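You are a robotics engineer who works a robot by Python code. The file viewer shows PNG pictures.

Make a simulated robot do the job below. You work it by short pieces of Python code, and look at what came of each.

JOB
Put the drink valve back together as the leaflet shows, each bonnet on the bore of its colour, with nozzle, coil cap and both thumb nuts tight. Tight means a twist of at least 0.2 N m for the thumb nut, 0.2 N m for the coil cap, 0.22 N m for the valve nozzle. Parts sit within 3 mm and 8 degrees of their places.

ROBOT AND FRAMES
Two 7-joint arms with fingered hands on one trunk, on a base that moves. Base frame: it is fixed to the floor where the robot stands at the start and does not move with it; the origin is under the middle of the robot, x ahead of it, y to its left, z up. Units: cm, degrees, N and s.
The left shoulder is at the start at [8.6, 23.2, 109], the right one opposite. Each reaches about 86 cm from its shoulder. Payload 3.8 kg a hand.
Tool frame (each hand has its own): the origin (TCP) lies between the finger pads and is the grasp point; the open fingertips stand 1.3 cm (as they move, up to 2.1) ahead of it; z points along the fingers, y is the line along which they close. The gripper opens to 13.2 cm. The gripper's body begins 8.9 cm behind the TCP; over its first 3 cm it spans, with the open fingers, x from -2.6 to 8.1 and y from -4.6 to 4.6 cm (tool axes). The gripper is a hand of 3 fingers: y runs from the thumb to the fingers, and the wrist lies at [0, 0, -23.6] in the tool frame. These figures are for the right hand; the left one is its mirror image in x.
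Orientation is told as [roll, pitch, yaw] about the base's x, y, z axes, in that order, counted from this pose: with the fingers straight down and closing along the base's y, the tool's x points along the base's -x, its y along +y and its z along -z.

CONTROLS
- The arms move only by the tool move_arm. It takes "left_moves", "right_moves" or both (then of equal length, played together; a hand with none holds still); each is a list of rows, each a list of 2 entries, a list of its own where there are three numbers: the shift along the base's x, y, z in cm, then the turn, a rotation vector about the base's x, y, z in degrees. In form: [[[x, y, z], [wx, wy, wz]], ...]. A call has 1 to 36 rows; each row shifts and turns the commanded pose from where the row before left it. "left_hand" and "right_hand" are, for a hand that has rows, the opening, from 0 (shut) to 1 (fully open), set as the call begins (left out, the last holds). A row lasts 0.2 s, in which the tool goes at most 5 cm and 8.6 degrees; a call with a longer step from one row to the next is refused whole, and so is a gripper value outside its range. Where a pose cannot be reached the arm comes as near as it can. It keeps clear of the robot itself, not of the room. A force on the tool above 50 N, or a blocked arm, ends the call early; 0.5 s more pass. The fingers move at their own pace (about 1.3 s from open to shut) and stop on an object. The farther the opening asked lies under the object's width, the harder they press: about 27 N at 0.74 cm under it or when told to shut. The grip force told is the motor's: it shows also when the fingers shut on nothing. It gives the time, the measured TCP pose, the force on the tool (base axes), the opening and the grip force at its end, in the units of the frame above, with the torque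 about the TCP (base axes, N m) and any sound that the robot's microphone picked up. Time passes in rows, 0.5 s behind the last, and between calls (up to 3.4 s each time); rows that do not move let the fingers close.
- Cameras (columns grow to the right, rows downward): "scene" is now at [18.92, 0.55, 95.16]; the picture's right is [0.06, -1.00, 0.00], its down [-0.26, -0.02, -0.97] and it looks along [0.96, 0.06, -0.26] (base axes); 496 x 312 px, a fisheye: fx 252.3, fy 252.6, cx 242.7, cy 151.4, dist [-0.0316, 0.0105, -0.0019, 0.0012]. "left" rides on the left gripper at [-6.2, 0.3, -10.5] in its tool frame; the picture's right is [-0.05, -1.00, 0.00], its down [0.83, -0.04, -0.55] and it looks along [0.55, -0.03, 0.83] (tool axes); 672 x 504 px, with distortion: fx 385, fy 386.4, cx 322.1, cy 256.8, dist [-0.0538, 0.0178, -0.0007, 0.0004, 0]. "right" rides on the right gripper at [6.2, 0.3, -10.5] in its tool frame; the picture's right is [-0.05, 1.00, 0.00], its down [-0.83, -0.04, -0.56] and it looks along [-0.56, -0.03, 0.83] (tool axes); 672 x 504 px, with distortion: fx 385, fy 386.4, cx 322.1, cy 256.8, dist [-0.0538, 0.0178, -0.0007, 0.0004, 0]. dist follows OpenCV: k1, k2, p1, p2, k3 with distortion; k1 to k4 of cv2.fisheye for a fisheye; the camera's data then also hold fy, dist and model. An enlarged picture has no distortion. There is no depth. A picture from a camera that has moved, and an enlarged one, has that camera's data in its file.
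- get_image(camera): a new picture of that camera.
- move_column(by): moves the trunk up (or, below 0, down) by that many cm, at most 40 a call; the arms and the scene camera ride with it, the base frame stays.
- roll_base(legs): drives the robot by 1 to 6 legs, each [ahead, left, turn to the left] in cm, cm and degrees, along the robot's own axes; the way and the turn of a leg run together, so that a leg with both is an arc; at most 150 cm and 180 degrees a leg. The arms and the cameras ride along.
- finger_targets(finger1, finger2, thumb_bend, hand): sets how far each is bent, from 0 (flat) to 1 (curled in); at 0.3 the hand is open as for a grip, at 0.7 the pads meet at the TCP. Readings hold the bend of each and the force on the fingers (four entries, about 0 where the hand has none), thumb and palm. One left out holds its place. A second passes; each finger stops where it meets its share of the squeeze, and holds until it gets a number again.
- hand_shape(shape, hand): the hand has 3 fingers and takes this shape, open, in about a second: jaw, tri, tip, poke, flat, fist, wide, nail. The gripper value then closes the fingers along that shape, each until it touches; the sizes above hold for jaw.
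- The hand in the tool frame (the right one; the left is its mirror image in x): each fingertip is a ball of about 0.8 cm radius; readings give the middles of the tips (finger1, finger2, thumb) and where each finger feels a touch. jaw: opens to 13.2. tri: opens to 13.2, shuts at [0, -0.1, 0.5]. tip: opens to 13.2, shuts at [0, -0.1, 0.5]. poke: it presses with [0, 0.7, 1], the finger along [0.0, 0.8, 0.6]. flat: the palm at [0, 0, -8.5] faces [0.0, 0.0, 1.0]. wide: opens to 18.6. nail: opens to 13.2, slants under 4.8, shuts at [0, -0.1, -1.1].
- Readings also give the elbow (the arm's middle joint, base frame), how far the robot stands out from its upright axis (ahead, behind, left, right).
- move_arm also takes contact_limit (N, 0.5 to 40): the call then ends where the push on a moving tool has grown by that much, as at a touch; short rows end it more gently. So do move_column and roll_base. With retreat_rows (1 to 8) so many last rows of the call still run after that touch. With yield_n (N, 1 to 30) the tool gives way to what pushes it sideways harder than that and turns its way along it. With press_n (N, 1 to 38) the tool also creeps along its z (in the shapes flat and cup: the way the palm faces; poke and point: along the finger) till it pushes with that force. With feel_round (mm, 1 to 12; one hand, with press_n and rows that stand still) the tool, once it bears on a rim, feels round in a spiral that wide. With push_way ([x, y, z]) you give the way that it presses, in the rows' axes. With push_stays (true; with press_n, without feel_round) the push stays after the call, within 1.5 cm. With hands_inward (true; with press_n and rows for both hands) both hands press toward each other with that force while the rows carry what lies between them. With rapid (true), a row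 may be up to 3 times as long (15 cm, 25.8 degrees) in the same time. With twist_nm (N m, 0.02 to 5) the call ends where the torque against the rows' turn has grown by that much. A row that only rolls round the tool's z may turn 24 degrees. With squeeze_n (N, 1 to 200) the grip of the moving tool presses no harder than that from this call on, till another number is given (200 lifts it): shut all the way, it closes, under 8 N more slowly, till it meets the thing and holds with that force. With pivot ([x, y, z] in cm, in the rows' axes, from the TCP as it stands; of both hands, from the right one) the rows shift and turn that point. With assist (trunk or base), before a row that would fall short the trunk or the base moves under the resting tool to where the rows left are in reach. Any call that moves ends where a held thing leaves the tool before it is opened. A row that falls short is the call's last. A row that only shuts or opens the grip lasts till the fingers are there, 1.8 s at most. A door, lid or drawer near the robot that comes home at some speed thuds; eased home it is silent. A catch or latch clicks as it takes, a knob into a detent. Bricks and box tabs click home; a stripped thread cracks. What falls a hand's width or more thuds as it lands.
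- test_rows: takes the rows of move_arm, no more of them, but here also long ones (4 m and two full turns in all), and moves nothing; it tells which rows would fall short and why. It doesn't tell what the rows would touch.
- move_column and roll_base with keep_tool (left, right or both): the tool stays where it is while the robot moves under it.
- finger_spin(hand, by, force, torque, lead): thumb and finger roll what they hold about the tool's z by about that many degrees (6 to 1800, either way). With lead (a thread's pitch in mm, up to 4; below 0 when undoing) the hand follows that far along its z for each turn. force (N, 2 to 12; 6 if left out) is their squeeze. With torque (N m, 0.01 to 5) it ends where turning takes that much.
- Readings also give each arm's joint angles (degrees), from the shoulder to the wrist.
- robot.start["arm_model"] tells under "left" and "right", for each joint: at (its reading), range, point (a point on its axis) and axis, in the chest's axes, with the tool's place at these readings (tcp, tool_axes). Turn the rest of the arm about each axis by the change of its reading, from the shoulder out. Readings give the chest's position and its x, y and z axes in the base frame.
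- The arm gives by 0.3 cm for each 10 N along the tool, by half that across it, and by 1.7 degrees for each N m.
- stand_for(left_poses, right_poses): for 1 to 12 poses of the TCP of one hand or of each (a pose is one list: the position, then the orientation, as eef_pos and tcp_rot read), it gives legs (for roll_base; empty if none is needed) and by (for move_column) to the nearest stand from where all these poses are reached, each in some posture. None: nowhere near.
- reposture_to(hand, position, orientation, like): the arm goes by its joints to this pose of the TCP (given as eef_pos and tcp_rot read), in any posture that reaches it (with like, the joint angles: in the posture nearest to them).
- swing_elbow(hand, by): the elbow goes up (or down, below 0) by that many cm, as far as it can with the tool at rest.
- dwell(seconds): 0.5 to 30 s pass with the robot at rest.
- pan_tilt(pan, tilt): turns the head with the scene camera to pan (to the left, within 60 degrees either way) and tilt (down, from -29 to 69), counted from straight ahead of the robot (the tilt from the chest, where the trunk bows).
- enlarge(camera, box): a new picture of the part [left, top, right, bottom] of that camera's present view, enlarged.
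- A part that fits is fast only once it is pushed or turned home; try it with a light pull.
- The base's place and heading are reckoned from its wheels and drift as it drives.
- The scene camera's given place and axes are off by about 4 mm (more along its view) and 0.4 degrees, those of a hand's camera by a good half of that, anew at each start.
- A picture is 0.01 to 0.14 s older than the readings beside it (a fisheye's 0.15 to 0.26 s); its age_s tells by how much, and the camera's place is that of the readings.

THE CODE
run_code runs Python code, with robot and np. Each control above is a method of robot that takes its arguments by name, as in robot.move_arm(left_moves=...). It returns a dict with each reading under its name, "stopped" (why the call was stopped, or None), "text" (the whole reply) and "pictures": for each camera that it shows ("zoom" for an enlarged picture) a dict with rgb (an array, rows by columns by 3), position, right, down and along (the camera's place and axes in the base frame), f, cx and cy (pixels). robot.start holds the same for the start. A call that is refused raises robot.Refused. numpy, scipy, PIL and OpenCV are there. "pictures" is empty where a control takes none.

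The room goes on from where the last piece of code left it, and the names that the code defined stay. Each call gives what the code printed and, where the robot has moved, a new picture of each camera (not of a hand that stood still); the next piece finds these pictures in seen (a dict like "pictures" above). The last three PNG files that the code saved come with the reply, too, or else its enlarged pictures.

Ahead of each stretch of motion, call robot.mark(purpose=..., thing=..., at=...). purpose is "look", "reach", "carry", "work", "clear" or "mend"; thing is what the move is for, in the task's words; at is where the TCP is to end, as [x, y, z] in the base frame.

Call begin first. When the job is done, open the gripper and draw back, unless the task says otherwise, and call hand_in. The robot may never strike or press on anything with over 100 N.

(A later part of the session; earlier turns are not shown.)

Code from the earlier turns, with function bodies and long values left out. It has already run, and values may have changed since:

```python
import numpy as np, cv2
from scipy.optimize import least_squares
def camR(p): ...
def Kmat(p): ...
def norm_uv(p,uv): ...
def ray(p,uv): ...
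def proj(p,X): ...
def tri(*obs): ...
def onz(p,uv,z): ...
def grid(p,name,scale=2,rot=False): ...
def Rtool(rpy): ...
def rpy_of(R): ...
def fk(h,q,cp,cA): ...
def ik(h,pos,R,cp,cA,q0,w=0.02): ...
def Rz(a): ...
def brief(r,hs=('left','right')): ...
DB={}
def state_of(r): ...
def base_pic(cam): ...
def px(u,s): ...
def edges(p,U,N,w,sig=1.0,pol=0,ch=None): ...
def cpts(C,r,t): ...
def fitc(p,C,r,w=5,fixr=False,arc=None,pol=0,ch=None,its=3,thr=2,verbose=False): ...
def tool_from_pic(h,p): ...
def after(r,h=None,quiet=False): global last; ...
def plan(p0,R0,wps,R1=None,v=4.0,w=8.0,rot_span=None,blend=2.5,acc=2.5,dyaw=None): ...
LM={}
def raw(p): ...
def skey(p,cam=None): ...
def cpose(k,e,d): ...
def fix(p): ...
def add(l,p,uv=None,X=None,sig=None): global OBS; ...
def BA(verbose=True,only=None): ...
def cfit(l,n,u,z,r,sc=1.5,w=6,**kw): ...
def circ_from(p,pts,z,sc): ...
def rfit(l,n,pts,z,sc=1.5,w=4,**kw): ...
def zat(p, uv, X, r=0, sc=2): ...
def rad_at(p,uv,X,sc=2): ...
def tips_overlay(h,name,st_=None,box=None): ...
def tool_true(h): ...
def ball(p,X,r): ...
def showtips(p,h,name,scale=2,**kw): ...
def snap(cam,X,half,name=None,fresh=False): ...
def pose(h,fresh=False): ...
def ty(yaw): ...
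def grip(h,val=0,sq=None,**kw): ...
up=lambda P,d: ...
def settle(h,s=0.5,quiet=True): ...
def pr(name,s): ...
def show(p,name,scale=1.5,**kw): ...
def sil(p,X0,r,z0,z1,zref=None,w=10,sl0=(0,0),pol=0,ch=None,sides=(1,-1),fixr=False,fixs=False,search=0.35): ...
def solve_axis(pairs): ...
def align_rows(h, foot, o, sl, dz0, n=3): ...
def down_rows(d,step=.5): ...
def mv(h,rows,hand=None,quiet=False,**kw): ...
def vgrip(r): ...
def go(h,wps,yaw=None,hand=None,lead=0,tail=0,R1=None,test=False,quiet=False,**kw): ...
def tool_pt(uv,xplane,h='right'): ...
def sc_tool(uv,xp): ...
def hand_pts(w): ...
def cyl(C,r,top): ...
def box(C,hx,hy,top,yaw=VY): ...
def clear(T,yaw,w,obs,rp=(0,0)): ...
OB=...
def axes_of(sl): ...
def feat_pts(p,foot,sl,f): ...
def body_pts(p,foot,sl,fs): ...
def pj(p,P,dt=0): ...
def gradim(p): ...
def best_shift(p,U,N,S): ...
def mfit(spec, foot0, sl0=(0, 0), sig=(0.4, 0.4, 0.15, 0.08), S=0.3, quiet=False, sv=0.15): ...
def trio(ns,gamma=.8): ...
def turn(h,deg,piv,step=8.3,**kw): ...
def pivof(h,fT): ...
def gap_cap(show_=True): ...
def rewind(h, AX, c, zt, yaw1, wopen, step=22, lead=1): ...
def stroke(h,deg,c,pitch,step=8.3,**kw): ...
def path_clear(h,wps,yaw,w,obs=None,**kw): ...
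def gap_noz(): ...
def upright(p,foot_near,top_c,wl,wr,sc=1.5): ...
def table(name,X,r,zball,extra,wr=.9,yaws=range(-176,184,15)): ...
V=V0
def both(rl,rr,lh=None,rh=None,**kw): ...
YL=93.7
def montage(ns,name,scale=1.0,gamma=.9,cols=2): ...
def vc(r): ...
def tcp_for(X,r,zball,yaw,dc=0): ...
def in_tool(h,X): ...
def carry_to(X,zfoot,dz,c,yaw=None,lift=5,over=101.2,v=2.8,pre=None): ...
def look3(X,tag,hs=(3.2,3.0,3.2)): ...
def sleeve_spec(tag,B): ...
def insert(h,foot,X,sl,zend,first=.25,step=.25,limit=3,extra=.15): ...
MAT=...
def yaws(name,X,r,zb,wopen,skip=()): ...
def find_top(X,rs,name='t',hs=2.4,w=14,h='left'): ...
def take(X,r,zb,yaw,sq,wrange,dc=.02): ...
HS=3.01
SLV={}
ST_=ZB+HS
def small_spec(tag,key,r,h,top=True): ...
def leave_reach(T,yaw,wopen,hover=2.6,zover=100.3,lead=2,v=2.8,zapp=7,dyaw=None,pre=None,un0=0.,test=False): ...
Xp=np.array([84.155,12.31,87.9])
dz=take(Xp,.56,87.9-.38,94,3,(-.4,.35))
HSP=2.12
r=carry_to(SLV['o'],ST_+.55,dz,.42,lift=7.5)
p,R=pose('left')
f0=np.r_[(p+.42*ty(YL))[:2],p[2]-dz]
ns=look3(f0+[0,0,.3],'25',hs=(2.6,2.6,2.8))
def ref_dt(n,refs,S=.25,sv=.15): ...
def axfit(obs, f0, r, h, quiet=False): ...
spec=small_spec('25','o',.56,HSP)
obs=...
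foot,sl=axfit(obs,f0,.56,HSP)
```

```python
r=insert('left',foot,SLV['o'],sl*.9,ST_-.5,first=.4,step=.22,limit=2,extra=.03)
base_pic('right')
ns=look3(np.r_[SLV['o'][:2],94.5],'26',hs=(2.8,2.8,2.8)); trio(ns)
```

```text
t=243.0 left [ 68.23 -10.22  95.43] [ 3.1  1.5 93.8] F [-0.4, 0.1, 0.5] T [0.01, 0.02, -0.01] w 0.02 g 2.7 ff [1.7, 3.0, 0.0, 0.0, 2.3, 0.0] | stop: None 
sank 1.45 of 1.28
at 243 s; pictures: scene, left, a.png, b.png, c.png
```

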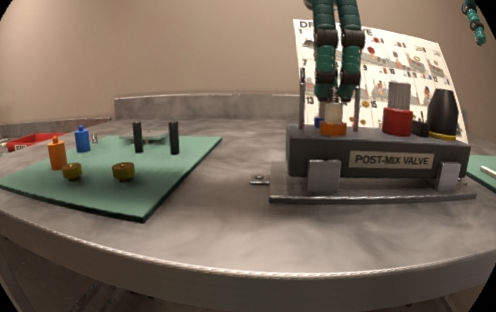

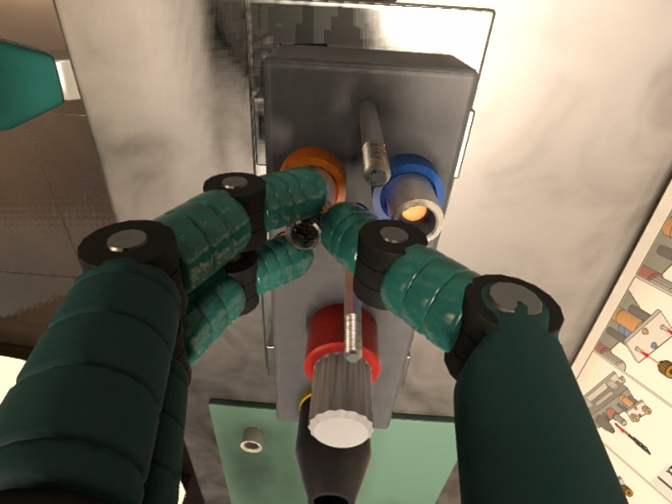

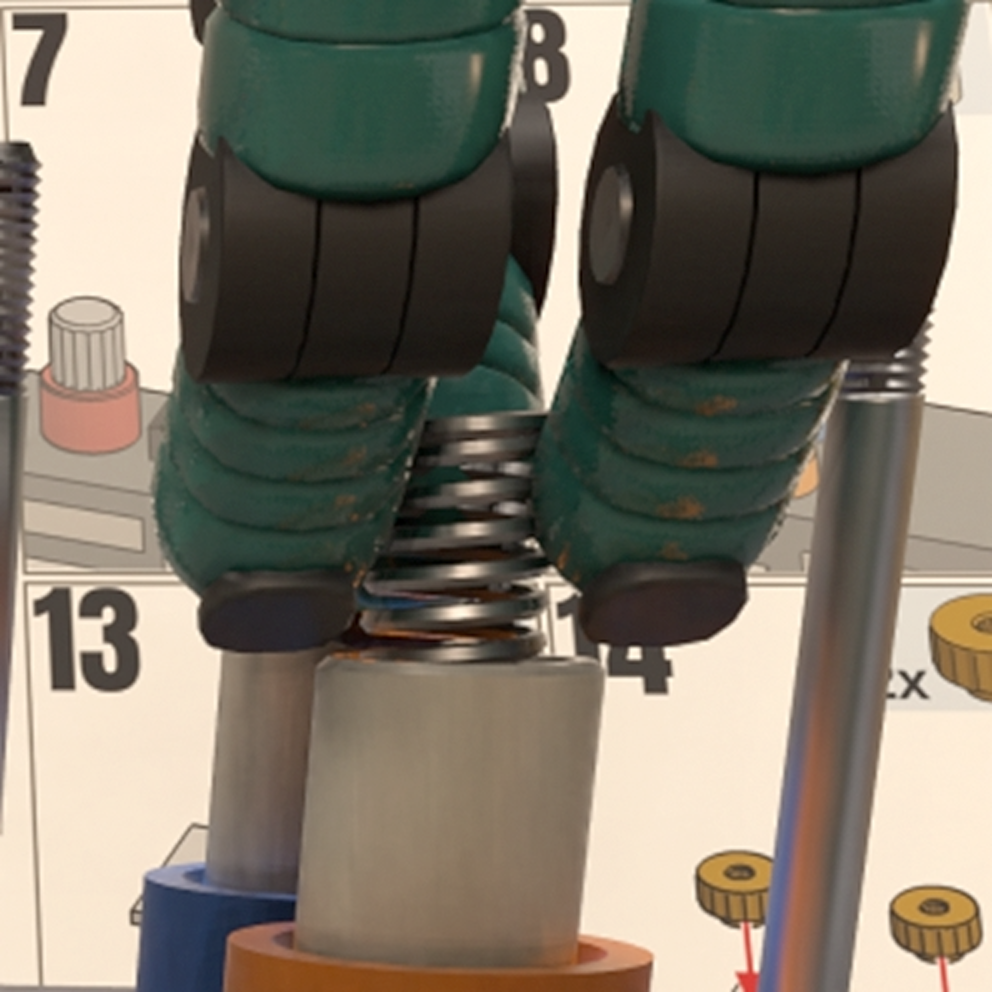

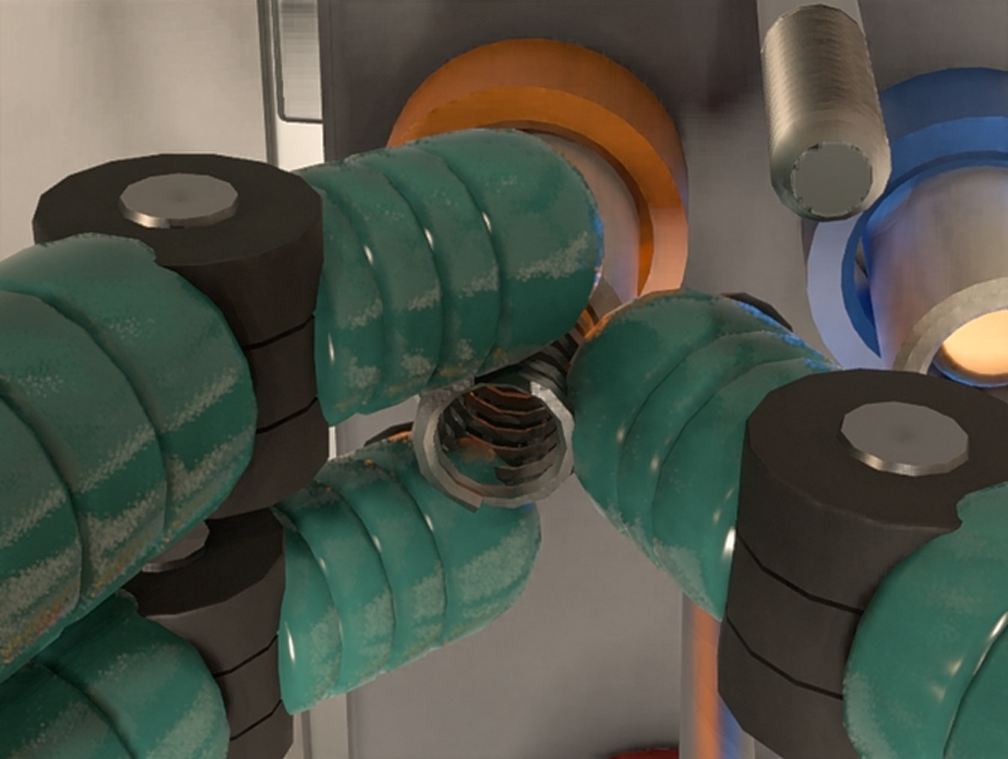

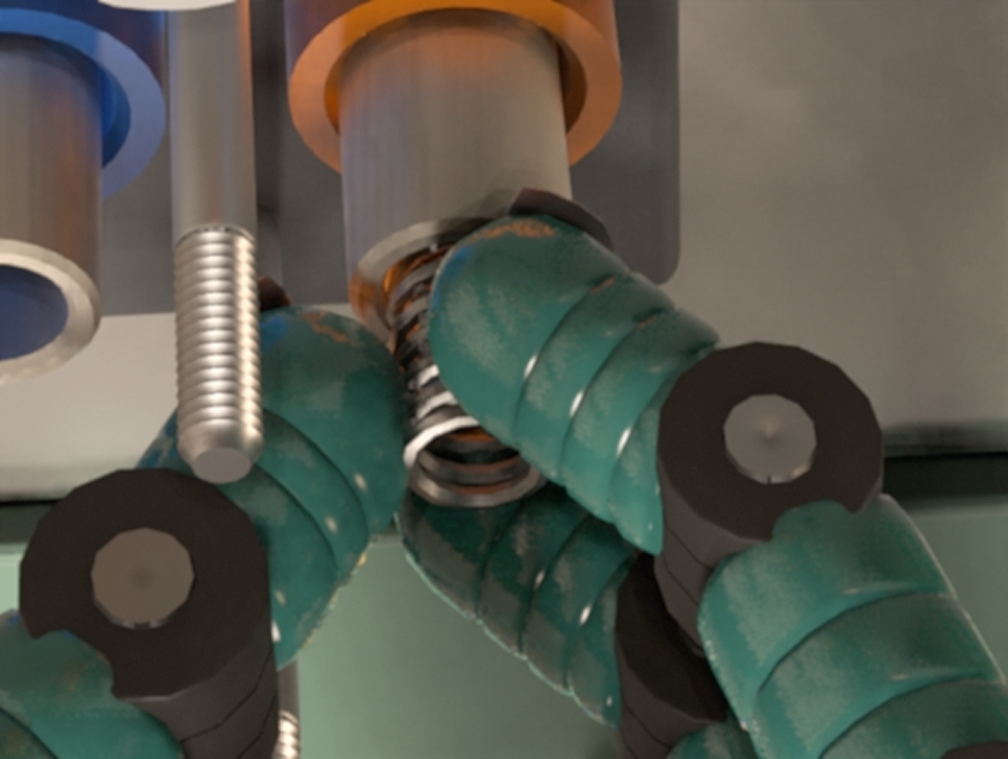

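```python
X=np.array([78.17,29.95,87.9])
yaws('springB',X,.56,X[2]-.38,1.85)
print({k:(v[1].round(2).tolist(),v[2:]) for k,v in MAT.items()})
```

```text
springB -86:-0.1 -71:-0.1 -56:-0.1 -41:0.4 -26:1.4 -11:2.3 4:2.6 19:2.2 34:1.8 49:1.2 64:0.3 79:-0.2 94:0.1 109:0.4 124:0.1 139:-0.2 154:0.3 169:1.1
{'spacerA': ([75.04, 10.24], (0.68, 90.46)), 'spacerB': ([74.62, 16.45], (0.68, 90.46)), 'nutA': ([63.71, 11.03], (1.27, 87.48)), 'nutB': ([61.66, 17.85], (1.27, 87.48)), 'springB': ([78.27, 30.15], (0.56, 87.87)), 'obon': ([64.48, 24.57], (1.37, 89.4)), 'opin': ([64.48, 24.57], (0.42, 90.23)), 'bbon': ([73.13, 28.2], (1.37, 89.4)), 'bpin': ([73.13, 28.2], (0.42, 90.23)), 'plate': ([82.1, 20.1], ((2.8, 4.2, 3.7), 87.25))}
at 243 s; pictures: none, as the robot has not moved
```

```python
T=tcp_for(X,.56,X[2]-.38,45)
robot.mark(purpose='reach',thing='second spring',at=T.round(1).tolist())
r=leave_reach(T,45,1.85,un0=.08,zapp=7.5,hover=2.7)
base_pic('right')
snap('right',np.r_[SLV['o'][:2],93.5]+[1.8,0,0],4,'R27'); show(DB['R27'],'b.png',1.5,gamma=.8)
snap('left',X-[0,0,.6],1.9,'L27'); show(DB['L27'],'a.png',1.5,gamma=.8);
snap('scene',X-[0,0,1],4,'S27'); show(DB['S27'],'c.png',2,gamma=.8);
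```

```text
t=248.8 left [78.57 29.64 90.72] [ 0.2 -0.2 45.3] F [0.1, 0.0, -0.5] T [-0.01, -0.01, -0.01] w 1.78 g 0.2 ff [0.1, 0.0, 0.0, 0.0, 0.0, 0.0] | stop: None
at 249 s; pictures: scene, left, b.png, a.png, c.png
```

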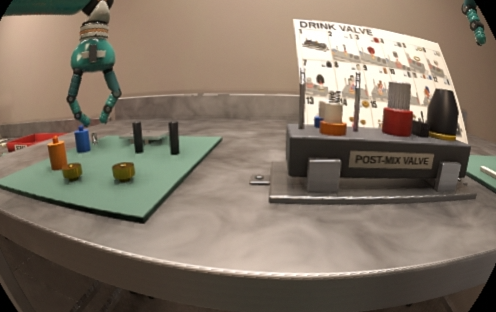

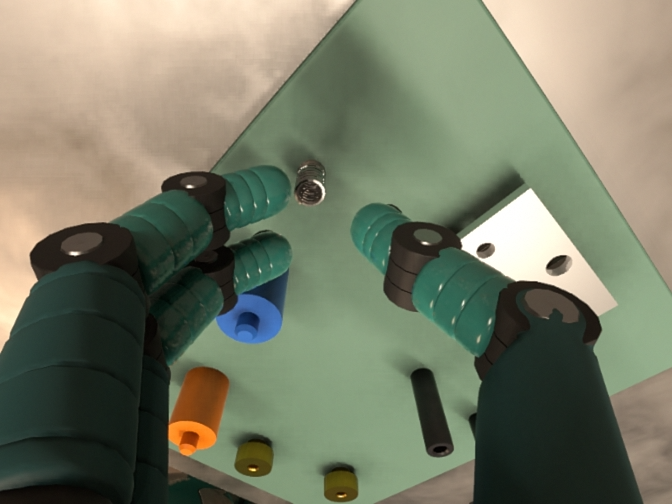

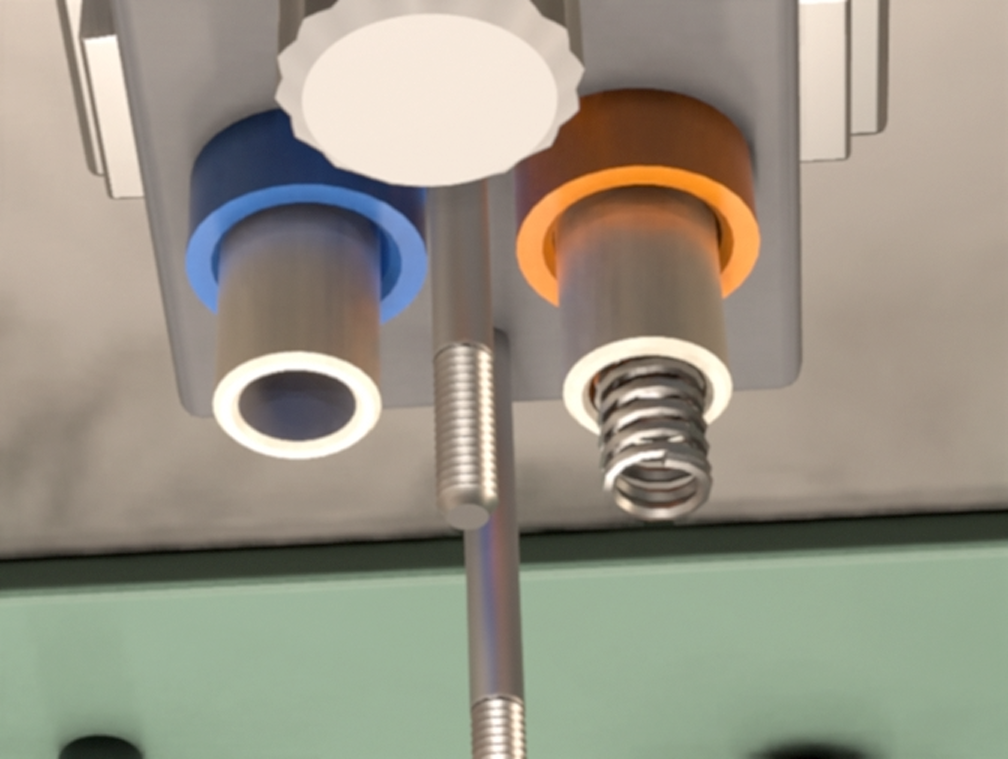

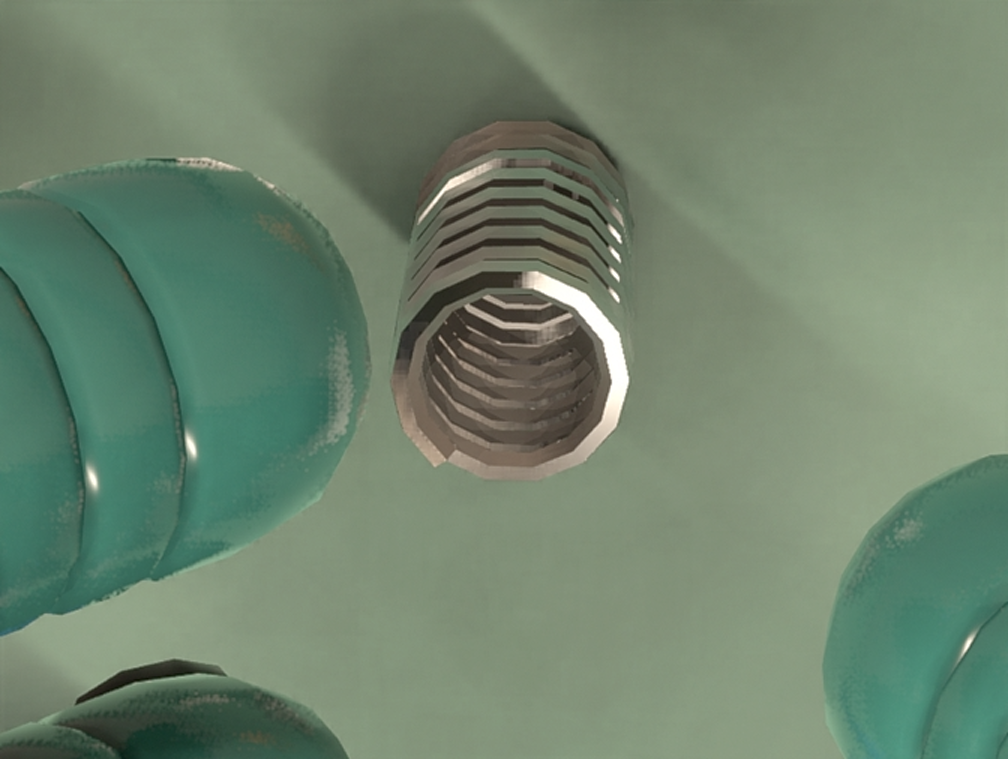

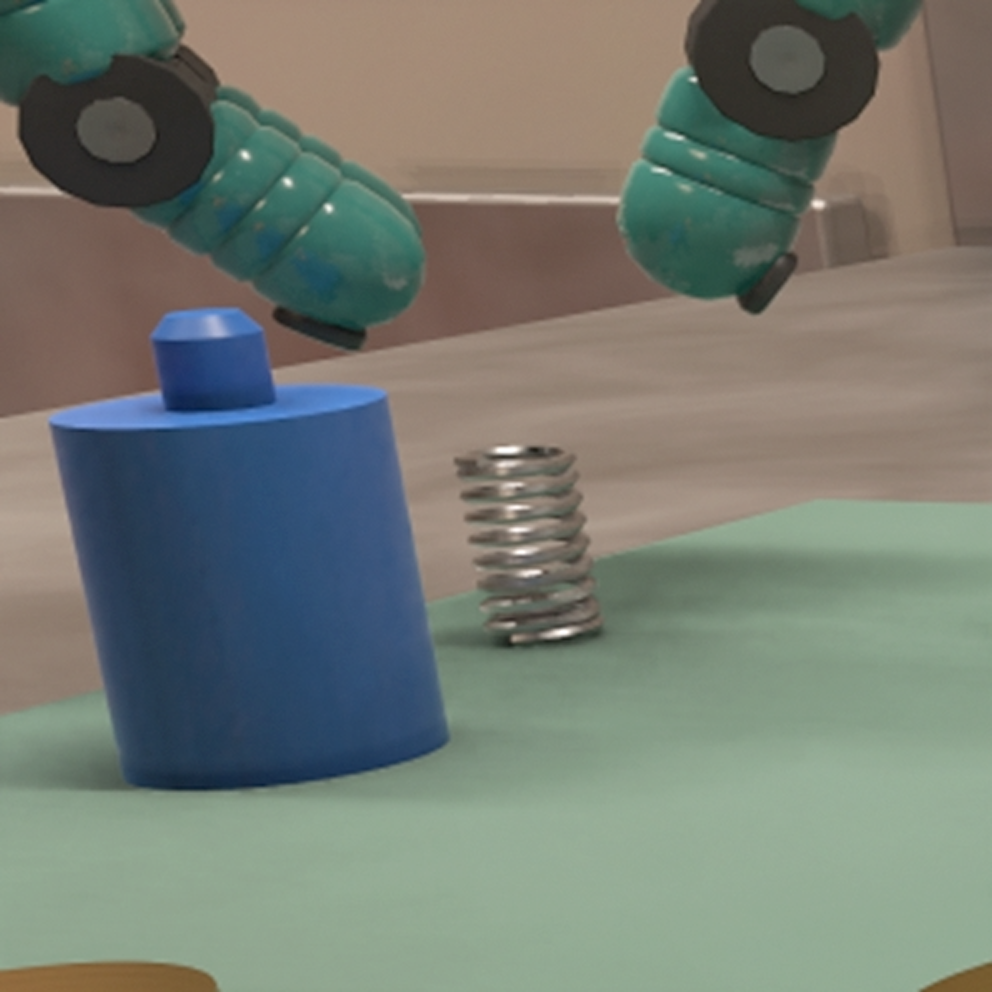

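```python
pS,pL=DB['S27'],DB['L27']
Xt,e=tri((pL,px((510,376),1.5)),(pS,px((515,454),2))); print(Xt,e)
Xp=onz(pL,px((510,376),1.5),87.9); print(Xp)
snap('left',LM['bpin']-np.array([0,0,1.5]),3,'L27b'); snap('left',LM['opin']-np.array([0,0,1.5]),3,'L27o')
assert np.linalg.norm((Xt-Xp)[:2])<.15
dz=take(Xp,.56,87.9-.38,45,3,(-.4,.35),dc=-.05); print(dz)
snap('left',Xp,2.5,'t2'); show(DB['t2'],'a.png',1.5,gamma=.8);
snap('scene',Xp-[0,0,.5],3,'t3'); show(DB['t3'],'b.png',2,gamma=.8);
```

```text
[78.252 30.067 87.893] [0.037, 0.037]
[78.282 30.044 87.9  ]
t=250.7 left [78.56 29.89 88.08] [-0.   0.  44.8] F [0.5, -0.2, -0.1] T [-0.01, -0.02, -0.04] w 1.78 g 0.1 ff [0.1, 0.0, 0.1, 0.1, 0.0, 0.0] | stop: None 
t=252.1 left [78.55 29.89 88.12] [-0.  -0.  44.8] F [0.5, 0.1, 0.3] T [0.02, 0.01, 0.02] w 0.0 g 2.9 ff [3.2, 1.3, 0.1, 0.0, 3.9, 0.1] | stop: None 
  tips [[-1.18, 1.01, 0.52], [1.17, 0.79, 0.51], [0.05, -0.77, 0.52]] [('left_touch', [[-0.53, 0.75, 0.6], [0.44, 0.56, 0.46], [-0.06, -0.02, 0.57]])]
2.3509096744824802
at 252 s; pictures: scene, left, a.png, b.png
```

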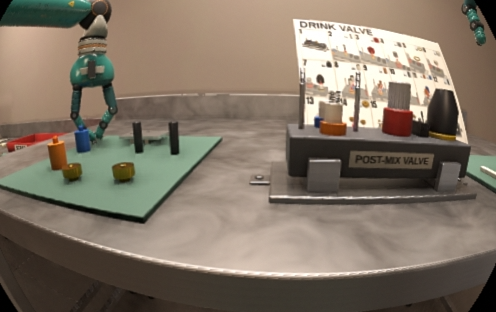

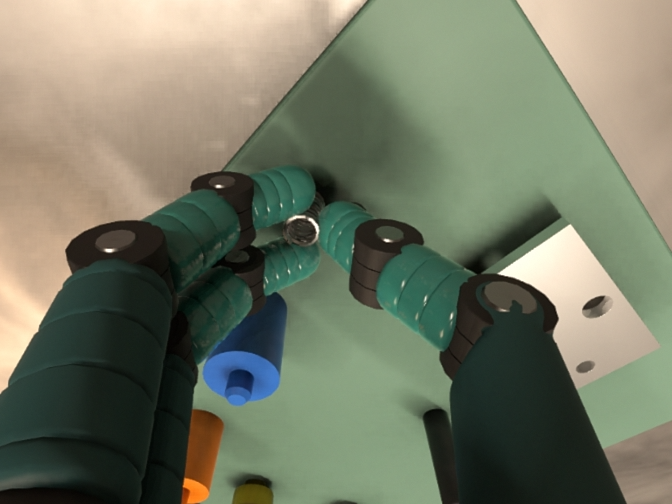

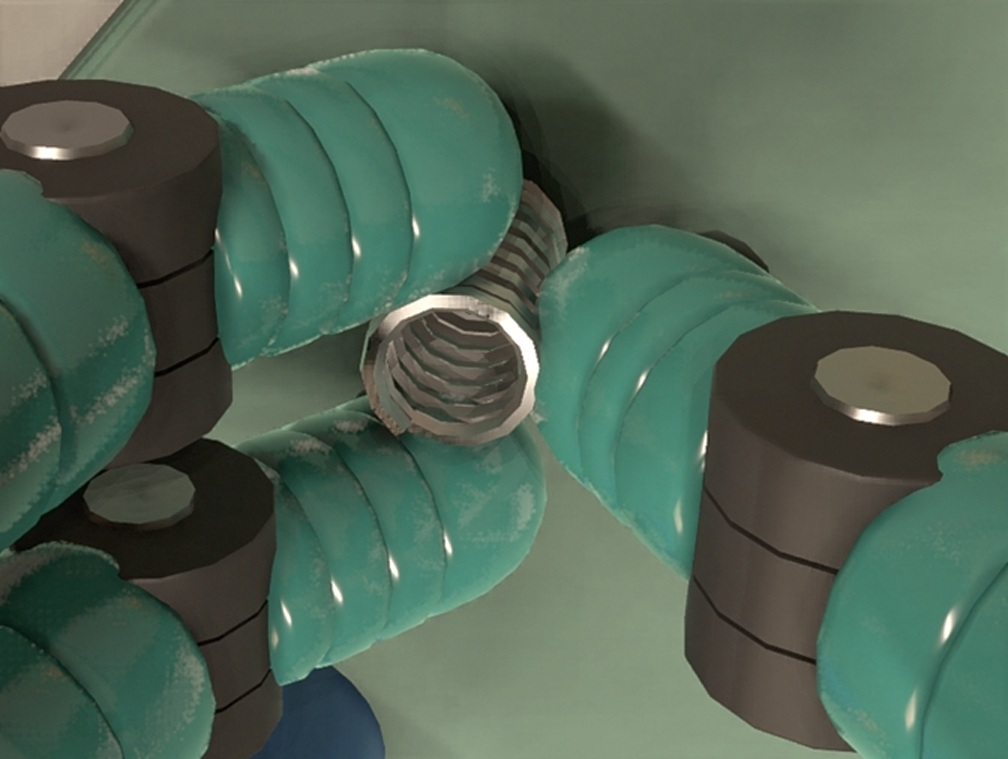

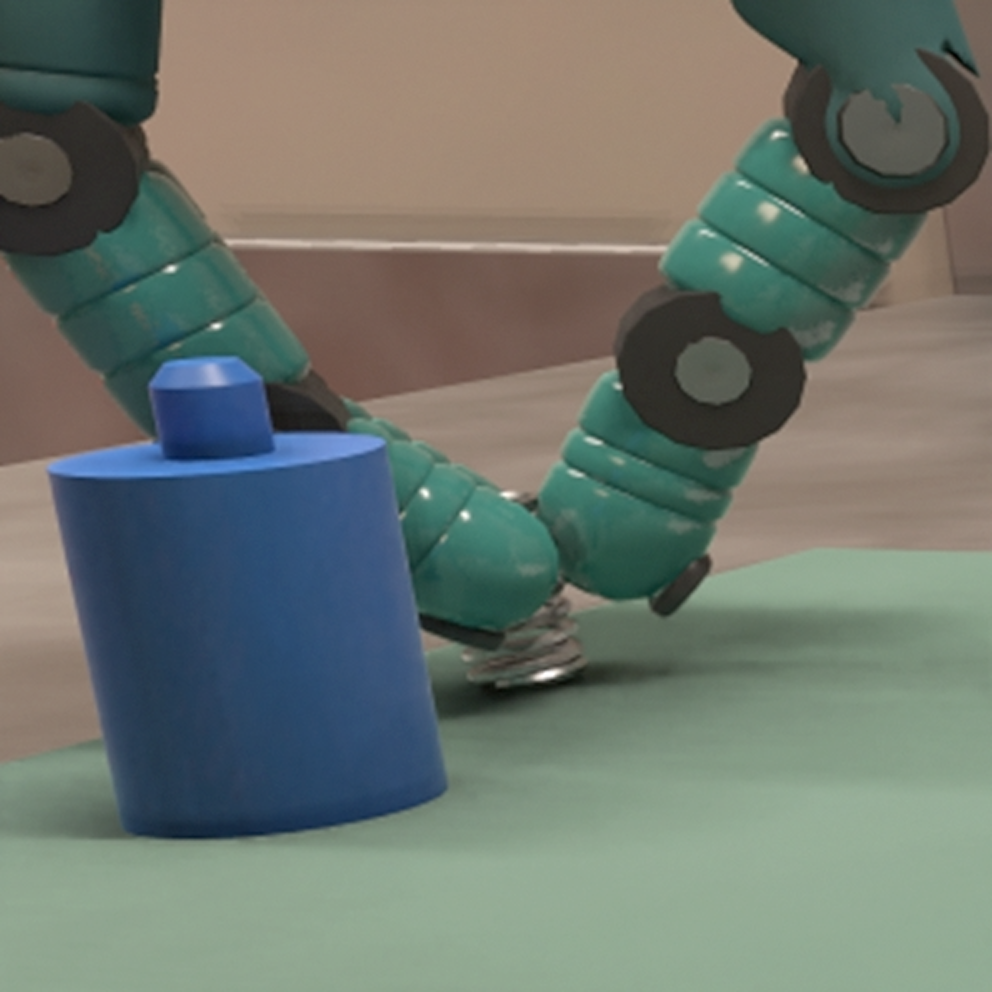

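```python
MAT.pop('springB',None)
print(list(V.keys()),list(OB.keys()))
o=dict(V); o['sprO']=cyl(SLV['o'],.58,95.2); o['slvO']=cyl(SLV['o'],.91,94.05)
for w in (0,1.6,1.85): print(w,clear(np.r_[SLV['b'][:2]-.5*ty(YL)[:2],95.5],YL,w,o))
robot.mark(purpose='carry',thing='second spring onto the piston in the blue bore',at=[71.9,-10.05,95.5])
r=carry_to(SLV['b']+[.03,0,0],ST_+.4,dz,.48,lift=7.5)
p,R=pose('left'); f0=np.r_[(p+.48*ty(YL))[:2],p[2]-dz+.1]
ns=look3(f0+[0,0,.3],'28',hs=(2.6,2.6,2.8)); print(r['left_fingertips']); trio(ns)
```

```text
['studL', 'studR', 'cap', 'coil', 'ro', 'rb', 'noz'] ['studL', 'studR', 'socket', 'coil', 'cap', 'body', 'boss', 'nozzle', 'lever', 'diff']
0 (0.6, 'studL')
1.6 (0.6, 'studL')
1.85 (0.61, 'studL')
t=256.8 left [ 71.87 -10.28  96.59] [-0.1  0.2 93.6] F [0.6, 0.4, -0.2] T [0.02, 0.01, 0.0] w 0.0 g 3.1 ff [3.3, 1.7, 0.0, 0.0, 3.7, 0.0] | stop: None 
[[-1.17, 1.03, 0.53], [1.13, 0.74, 0.49], [0.05, -0.77, 0.52]]
at 257 s; pictures: scene, left, a.png, b.png, c.png
```

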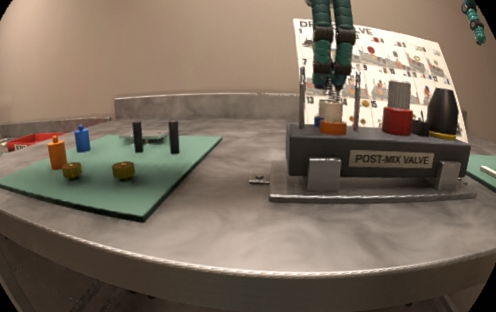

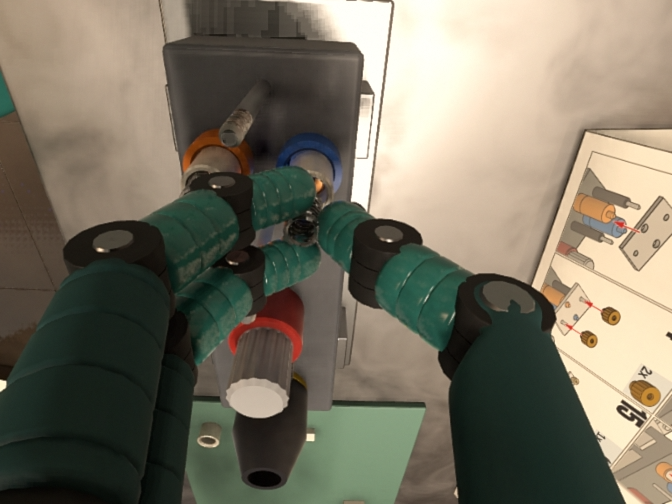

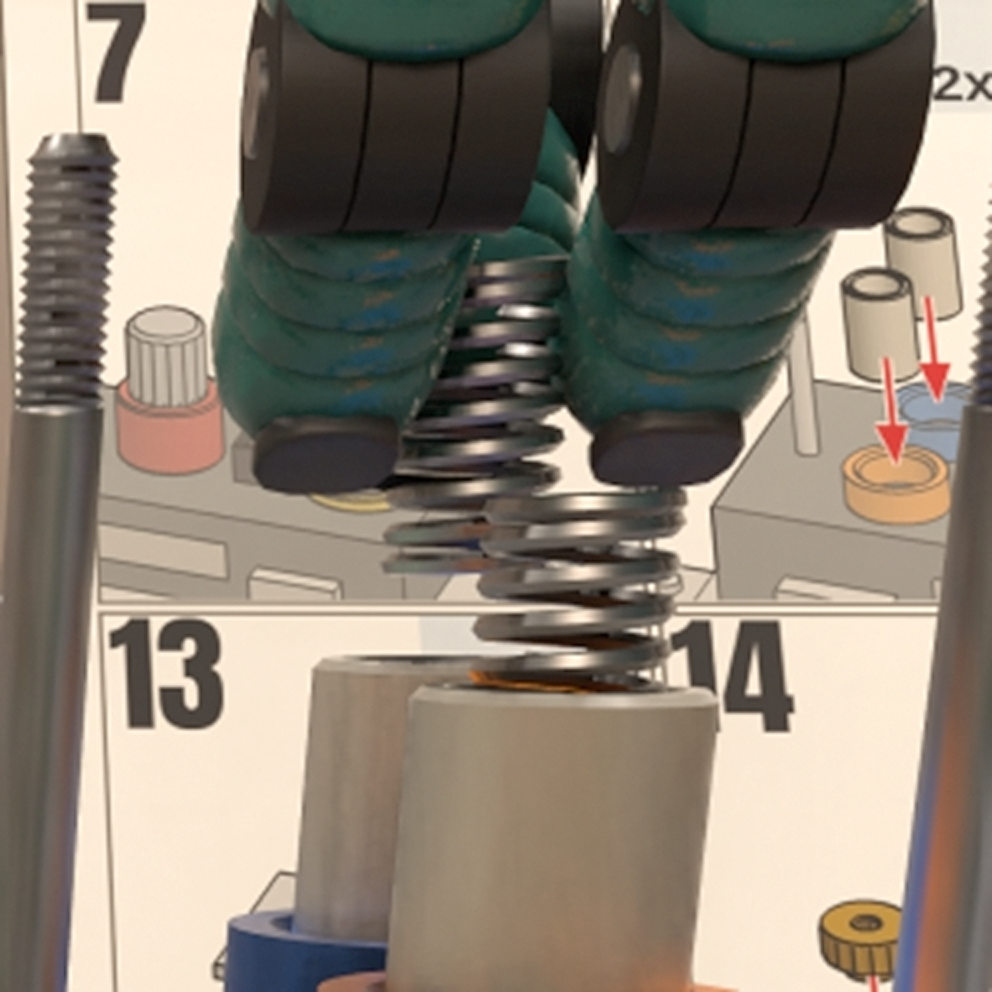

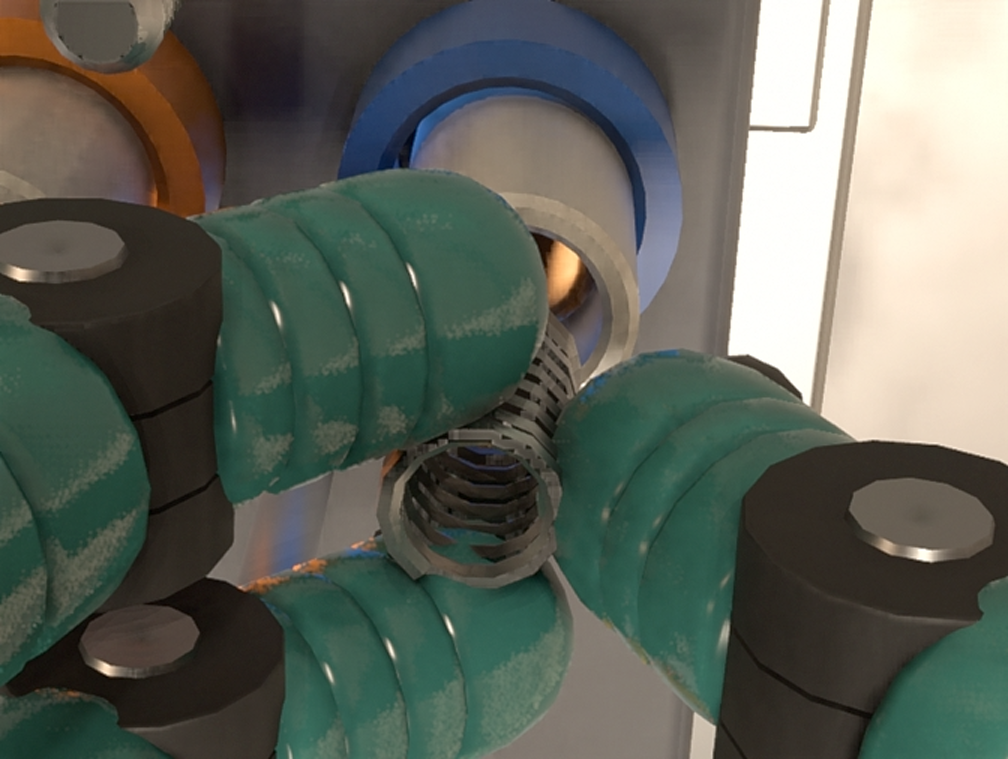

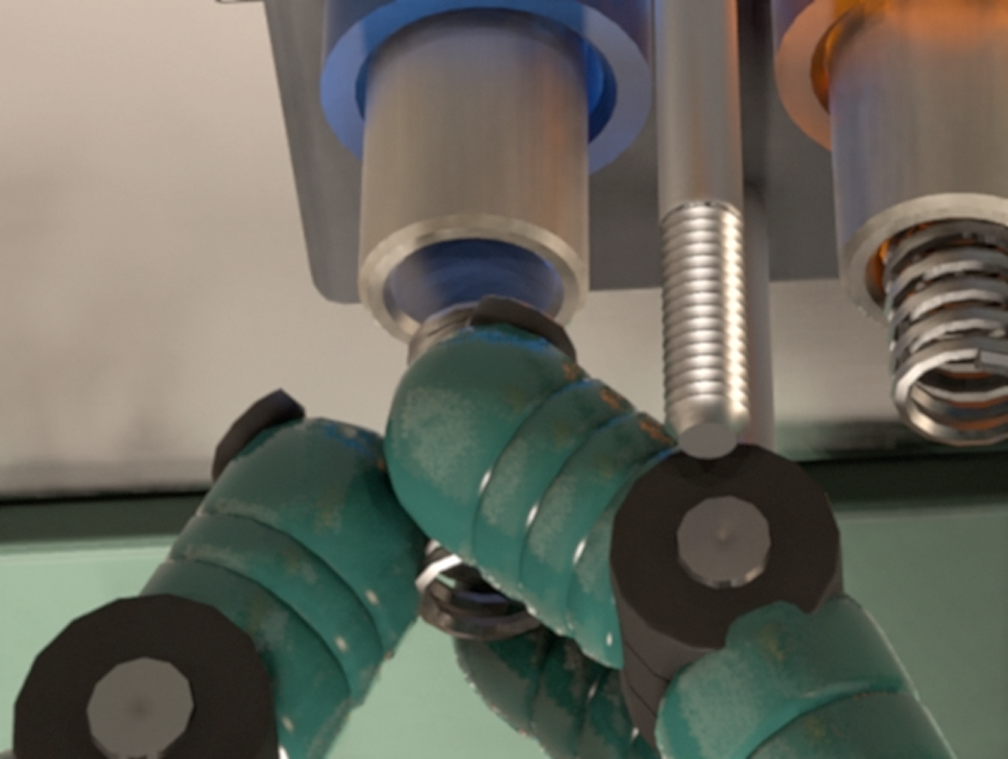

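```python
B=SLV['b']
ref_dt('S28',[(B,[('s',.91,1.7,2.85,(-1,)),('c',HS,.84,[(170,250)])])],sv=.08)
ref_dt('L28',[(B,[('c',HS-.08,.91,[(-110,0)]),('c',HS,.72,[(-110,-20)])])])
ref_dt('R28',[(B,[('s',.91,1.7,2.85),('c',HS-.08,.91,[(60,130)]),('c',HS,.72,[(-60,60)])])])
obs=[('S28','s',(381,565)),('S28','s',(384,535)),('S28','s',(564,434)),('S28','s',(560,471)),('S28',('c',0,.5,1),(465,574)),
     ('R28','s',(408,350)),('R28','s',(415,590)),('L28',('p',HSP-.06),(470,513)),('L28','s',(579,372)),('L28','s',(566,410))]
foot,sl=axfit(obs,f0,.56,HSP); print((foot-B).round(3)); trio(ns)
```

```text
S28 dt [ 0.    0.02 -0.02] q 1.0
L28 dt [ 0.04  0.11 -0.01] q 0.96
R28 dt [-0.04 -0.06  0.07] q 0.9
foot [ 71.324 -10.147  94.668] +- [0.01 0.01 0.02] tilt [-2.44  1.13] +- [0.4 0.7] res [ 0.01  0.    0.02  0.01 -0.01  0.01 -0.01 -0.02 -0.01  0.01  0.02 -0.04]
[-0.085 -0.06   3.637]
at 257 s; pictures: a.png, b.png, c.png
```

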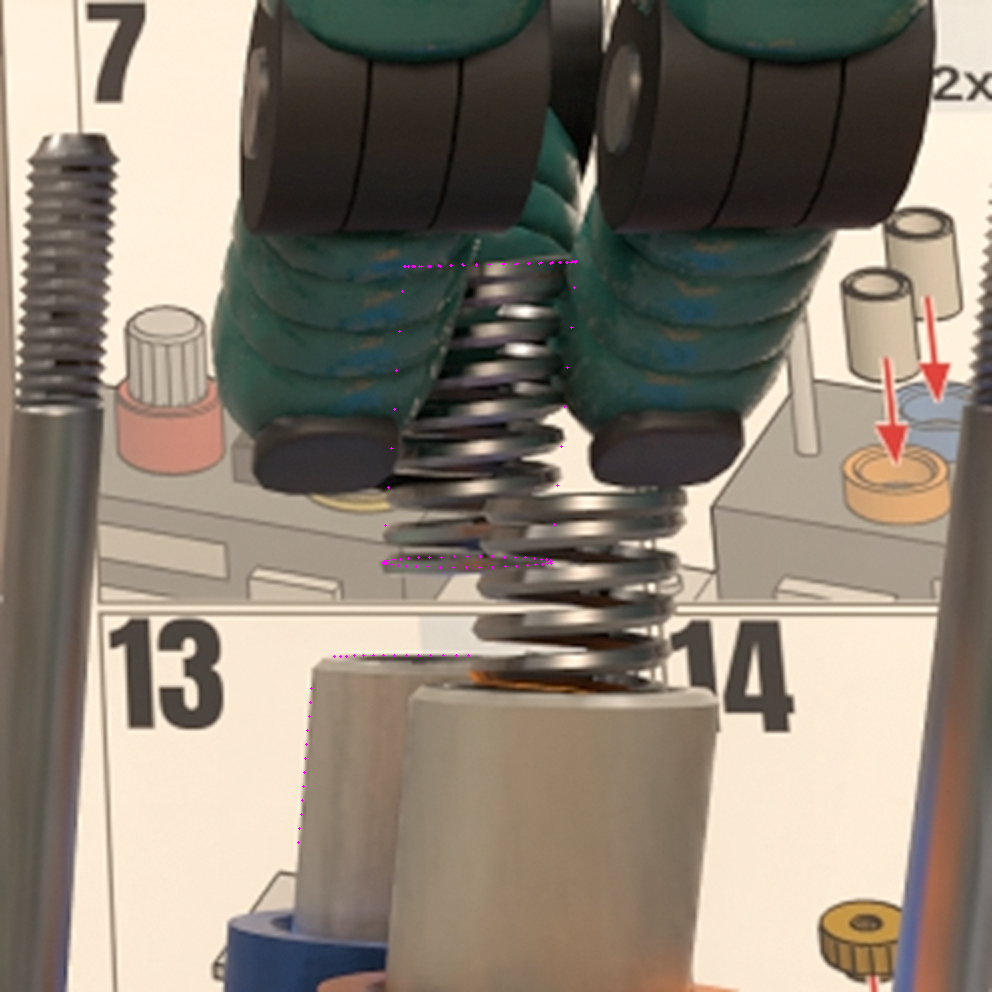

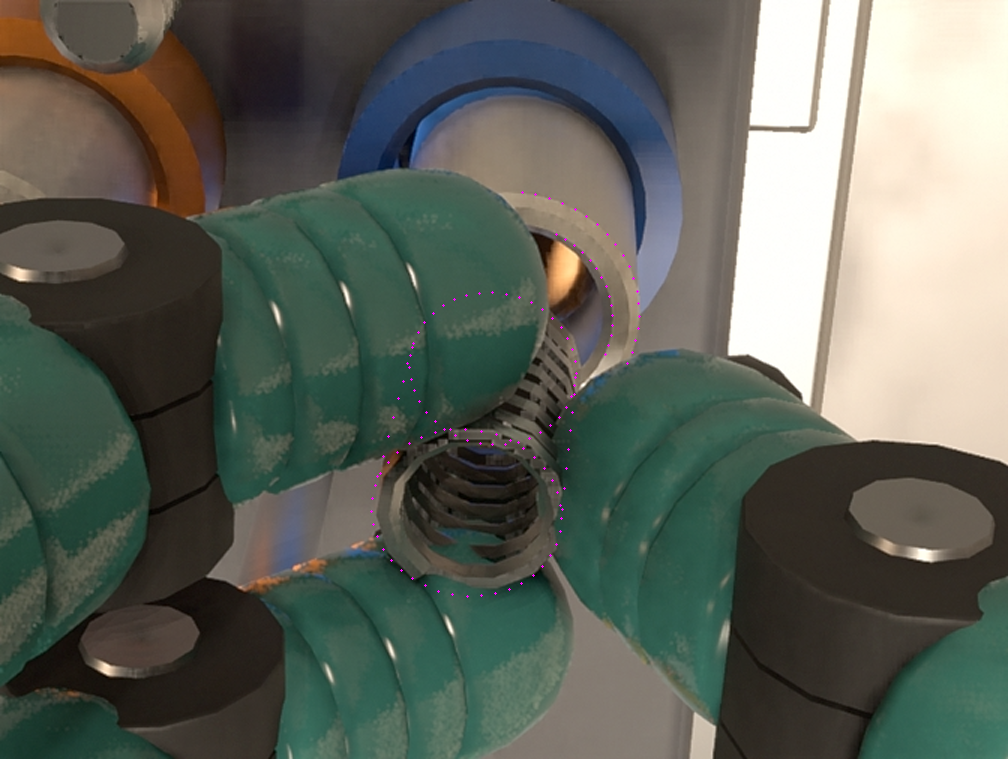

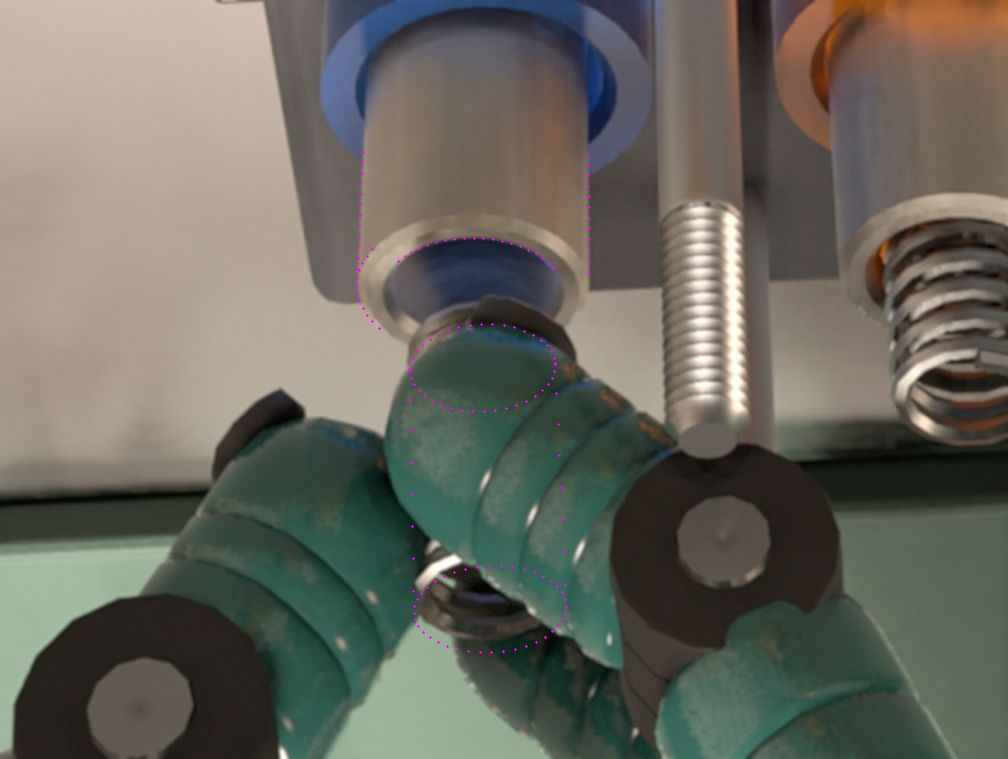

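```python
r=insert('left',foot,B,sl*[1,.6],ST_-.46,first=.3,step=.2,limit=2,extra=.02)
base_pic('right')
ns=look3(np.r_[B[:2],94.5],'29',hs=(2.8,2.8,3.6)); trio(ns)
```

```text
t=258.3 left [ 72.04 -10.12  95.59] [ 2.1 -0.4 93.6] F [0.5, -0.2, -0.8] T [-0.01, 0.01, 0.01] w 0.0 g 2.3 ff [3.4, 1.8, 0.0, 0.0, 3.8, 0.0] | stop: None 
sank 1.0 of 1.08
at 258 s; pictures: scene, left, a.png, b.png, c.png
```

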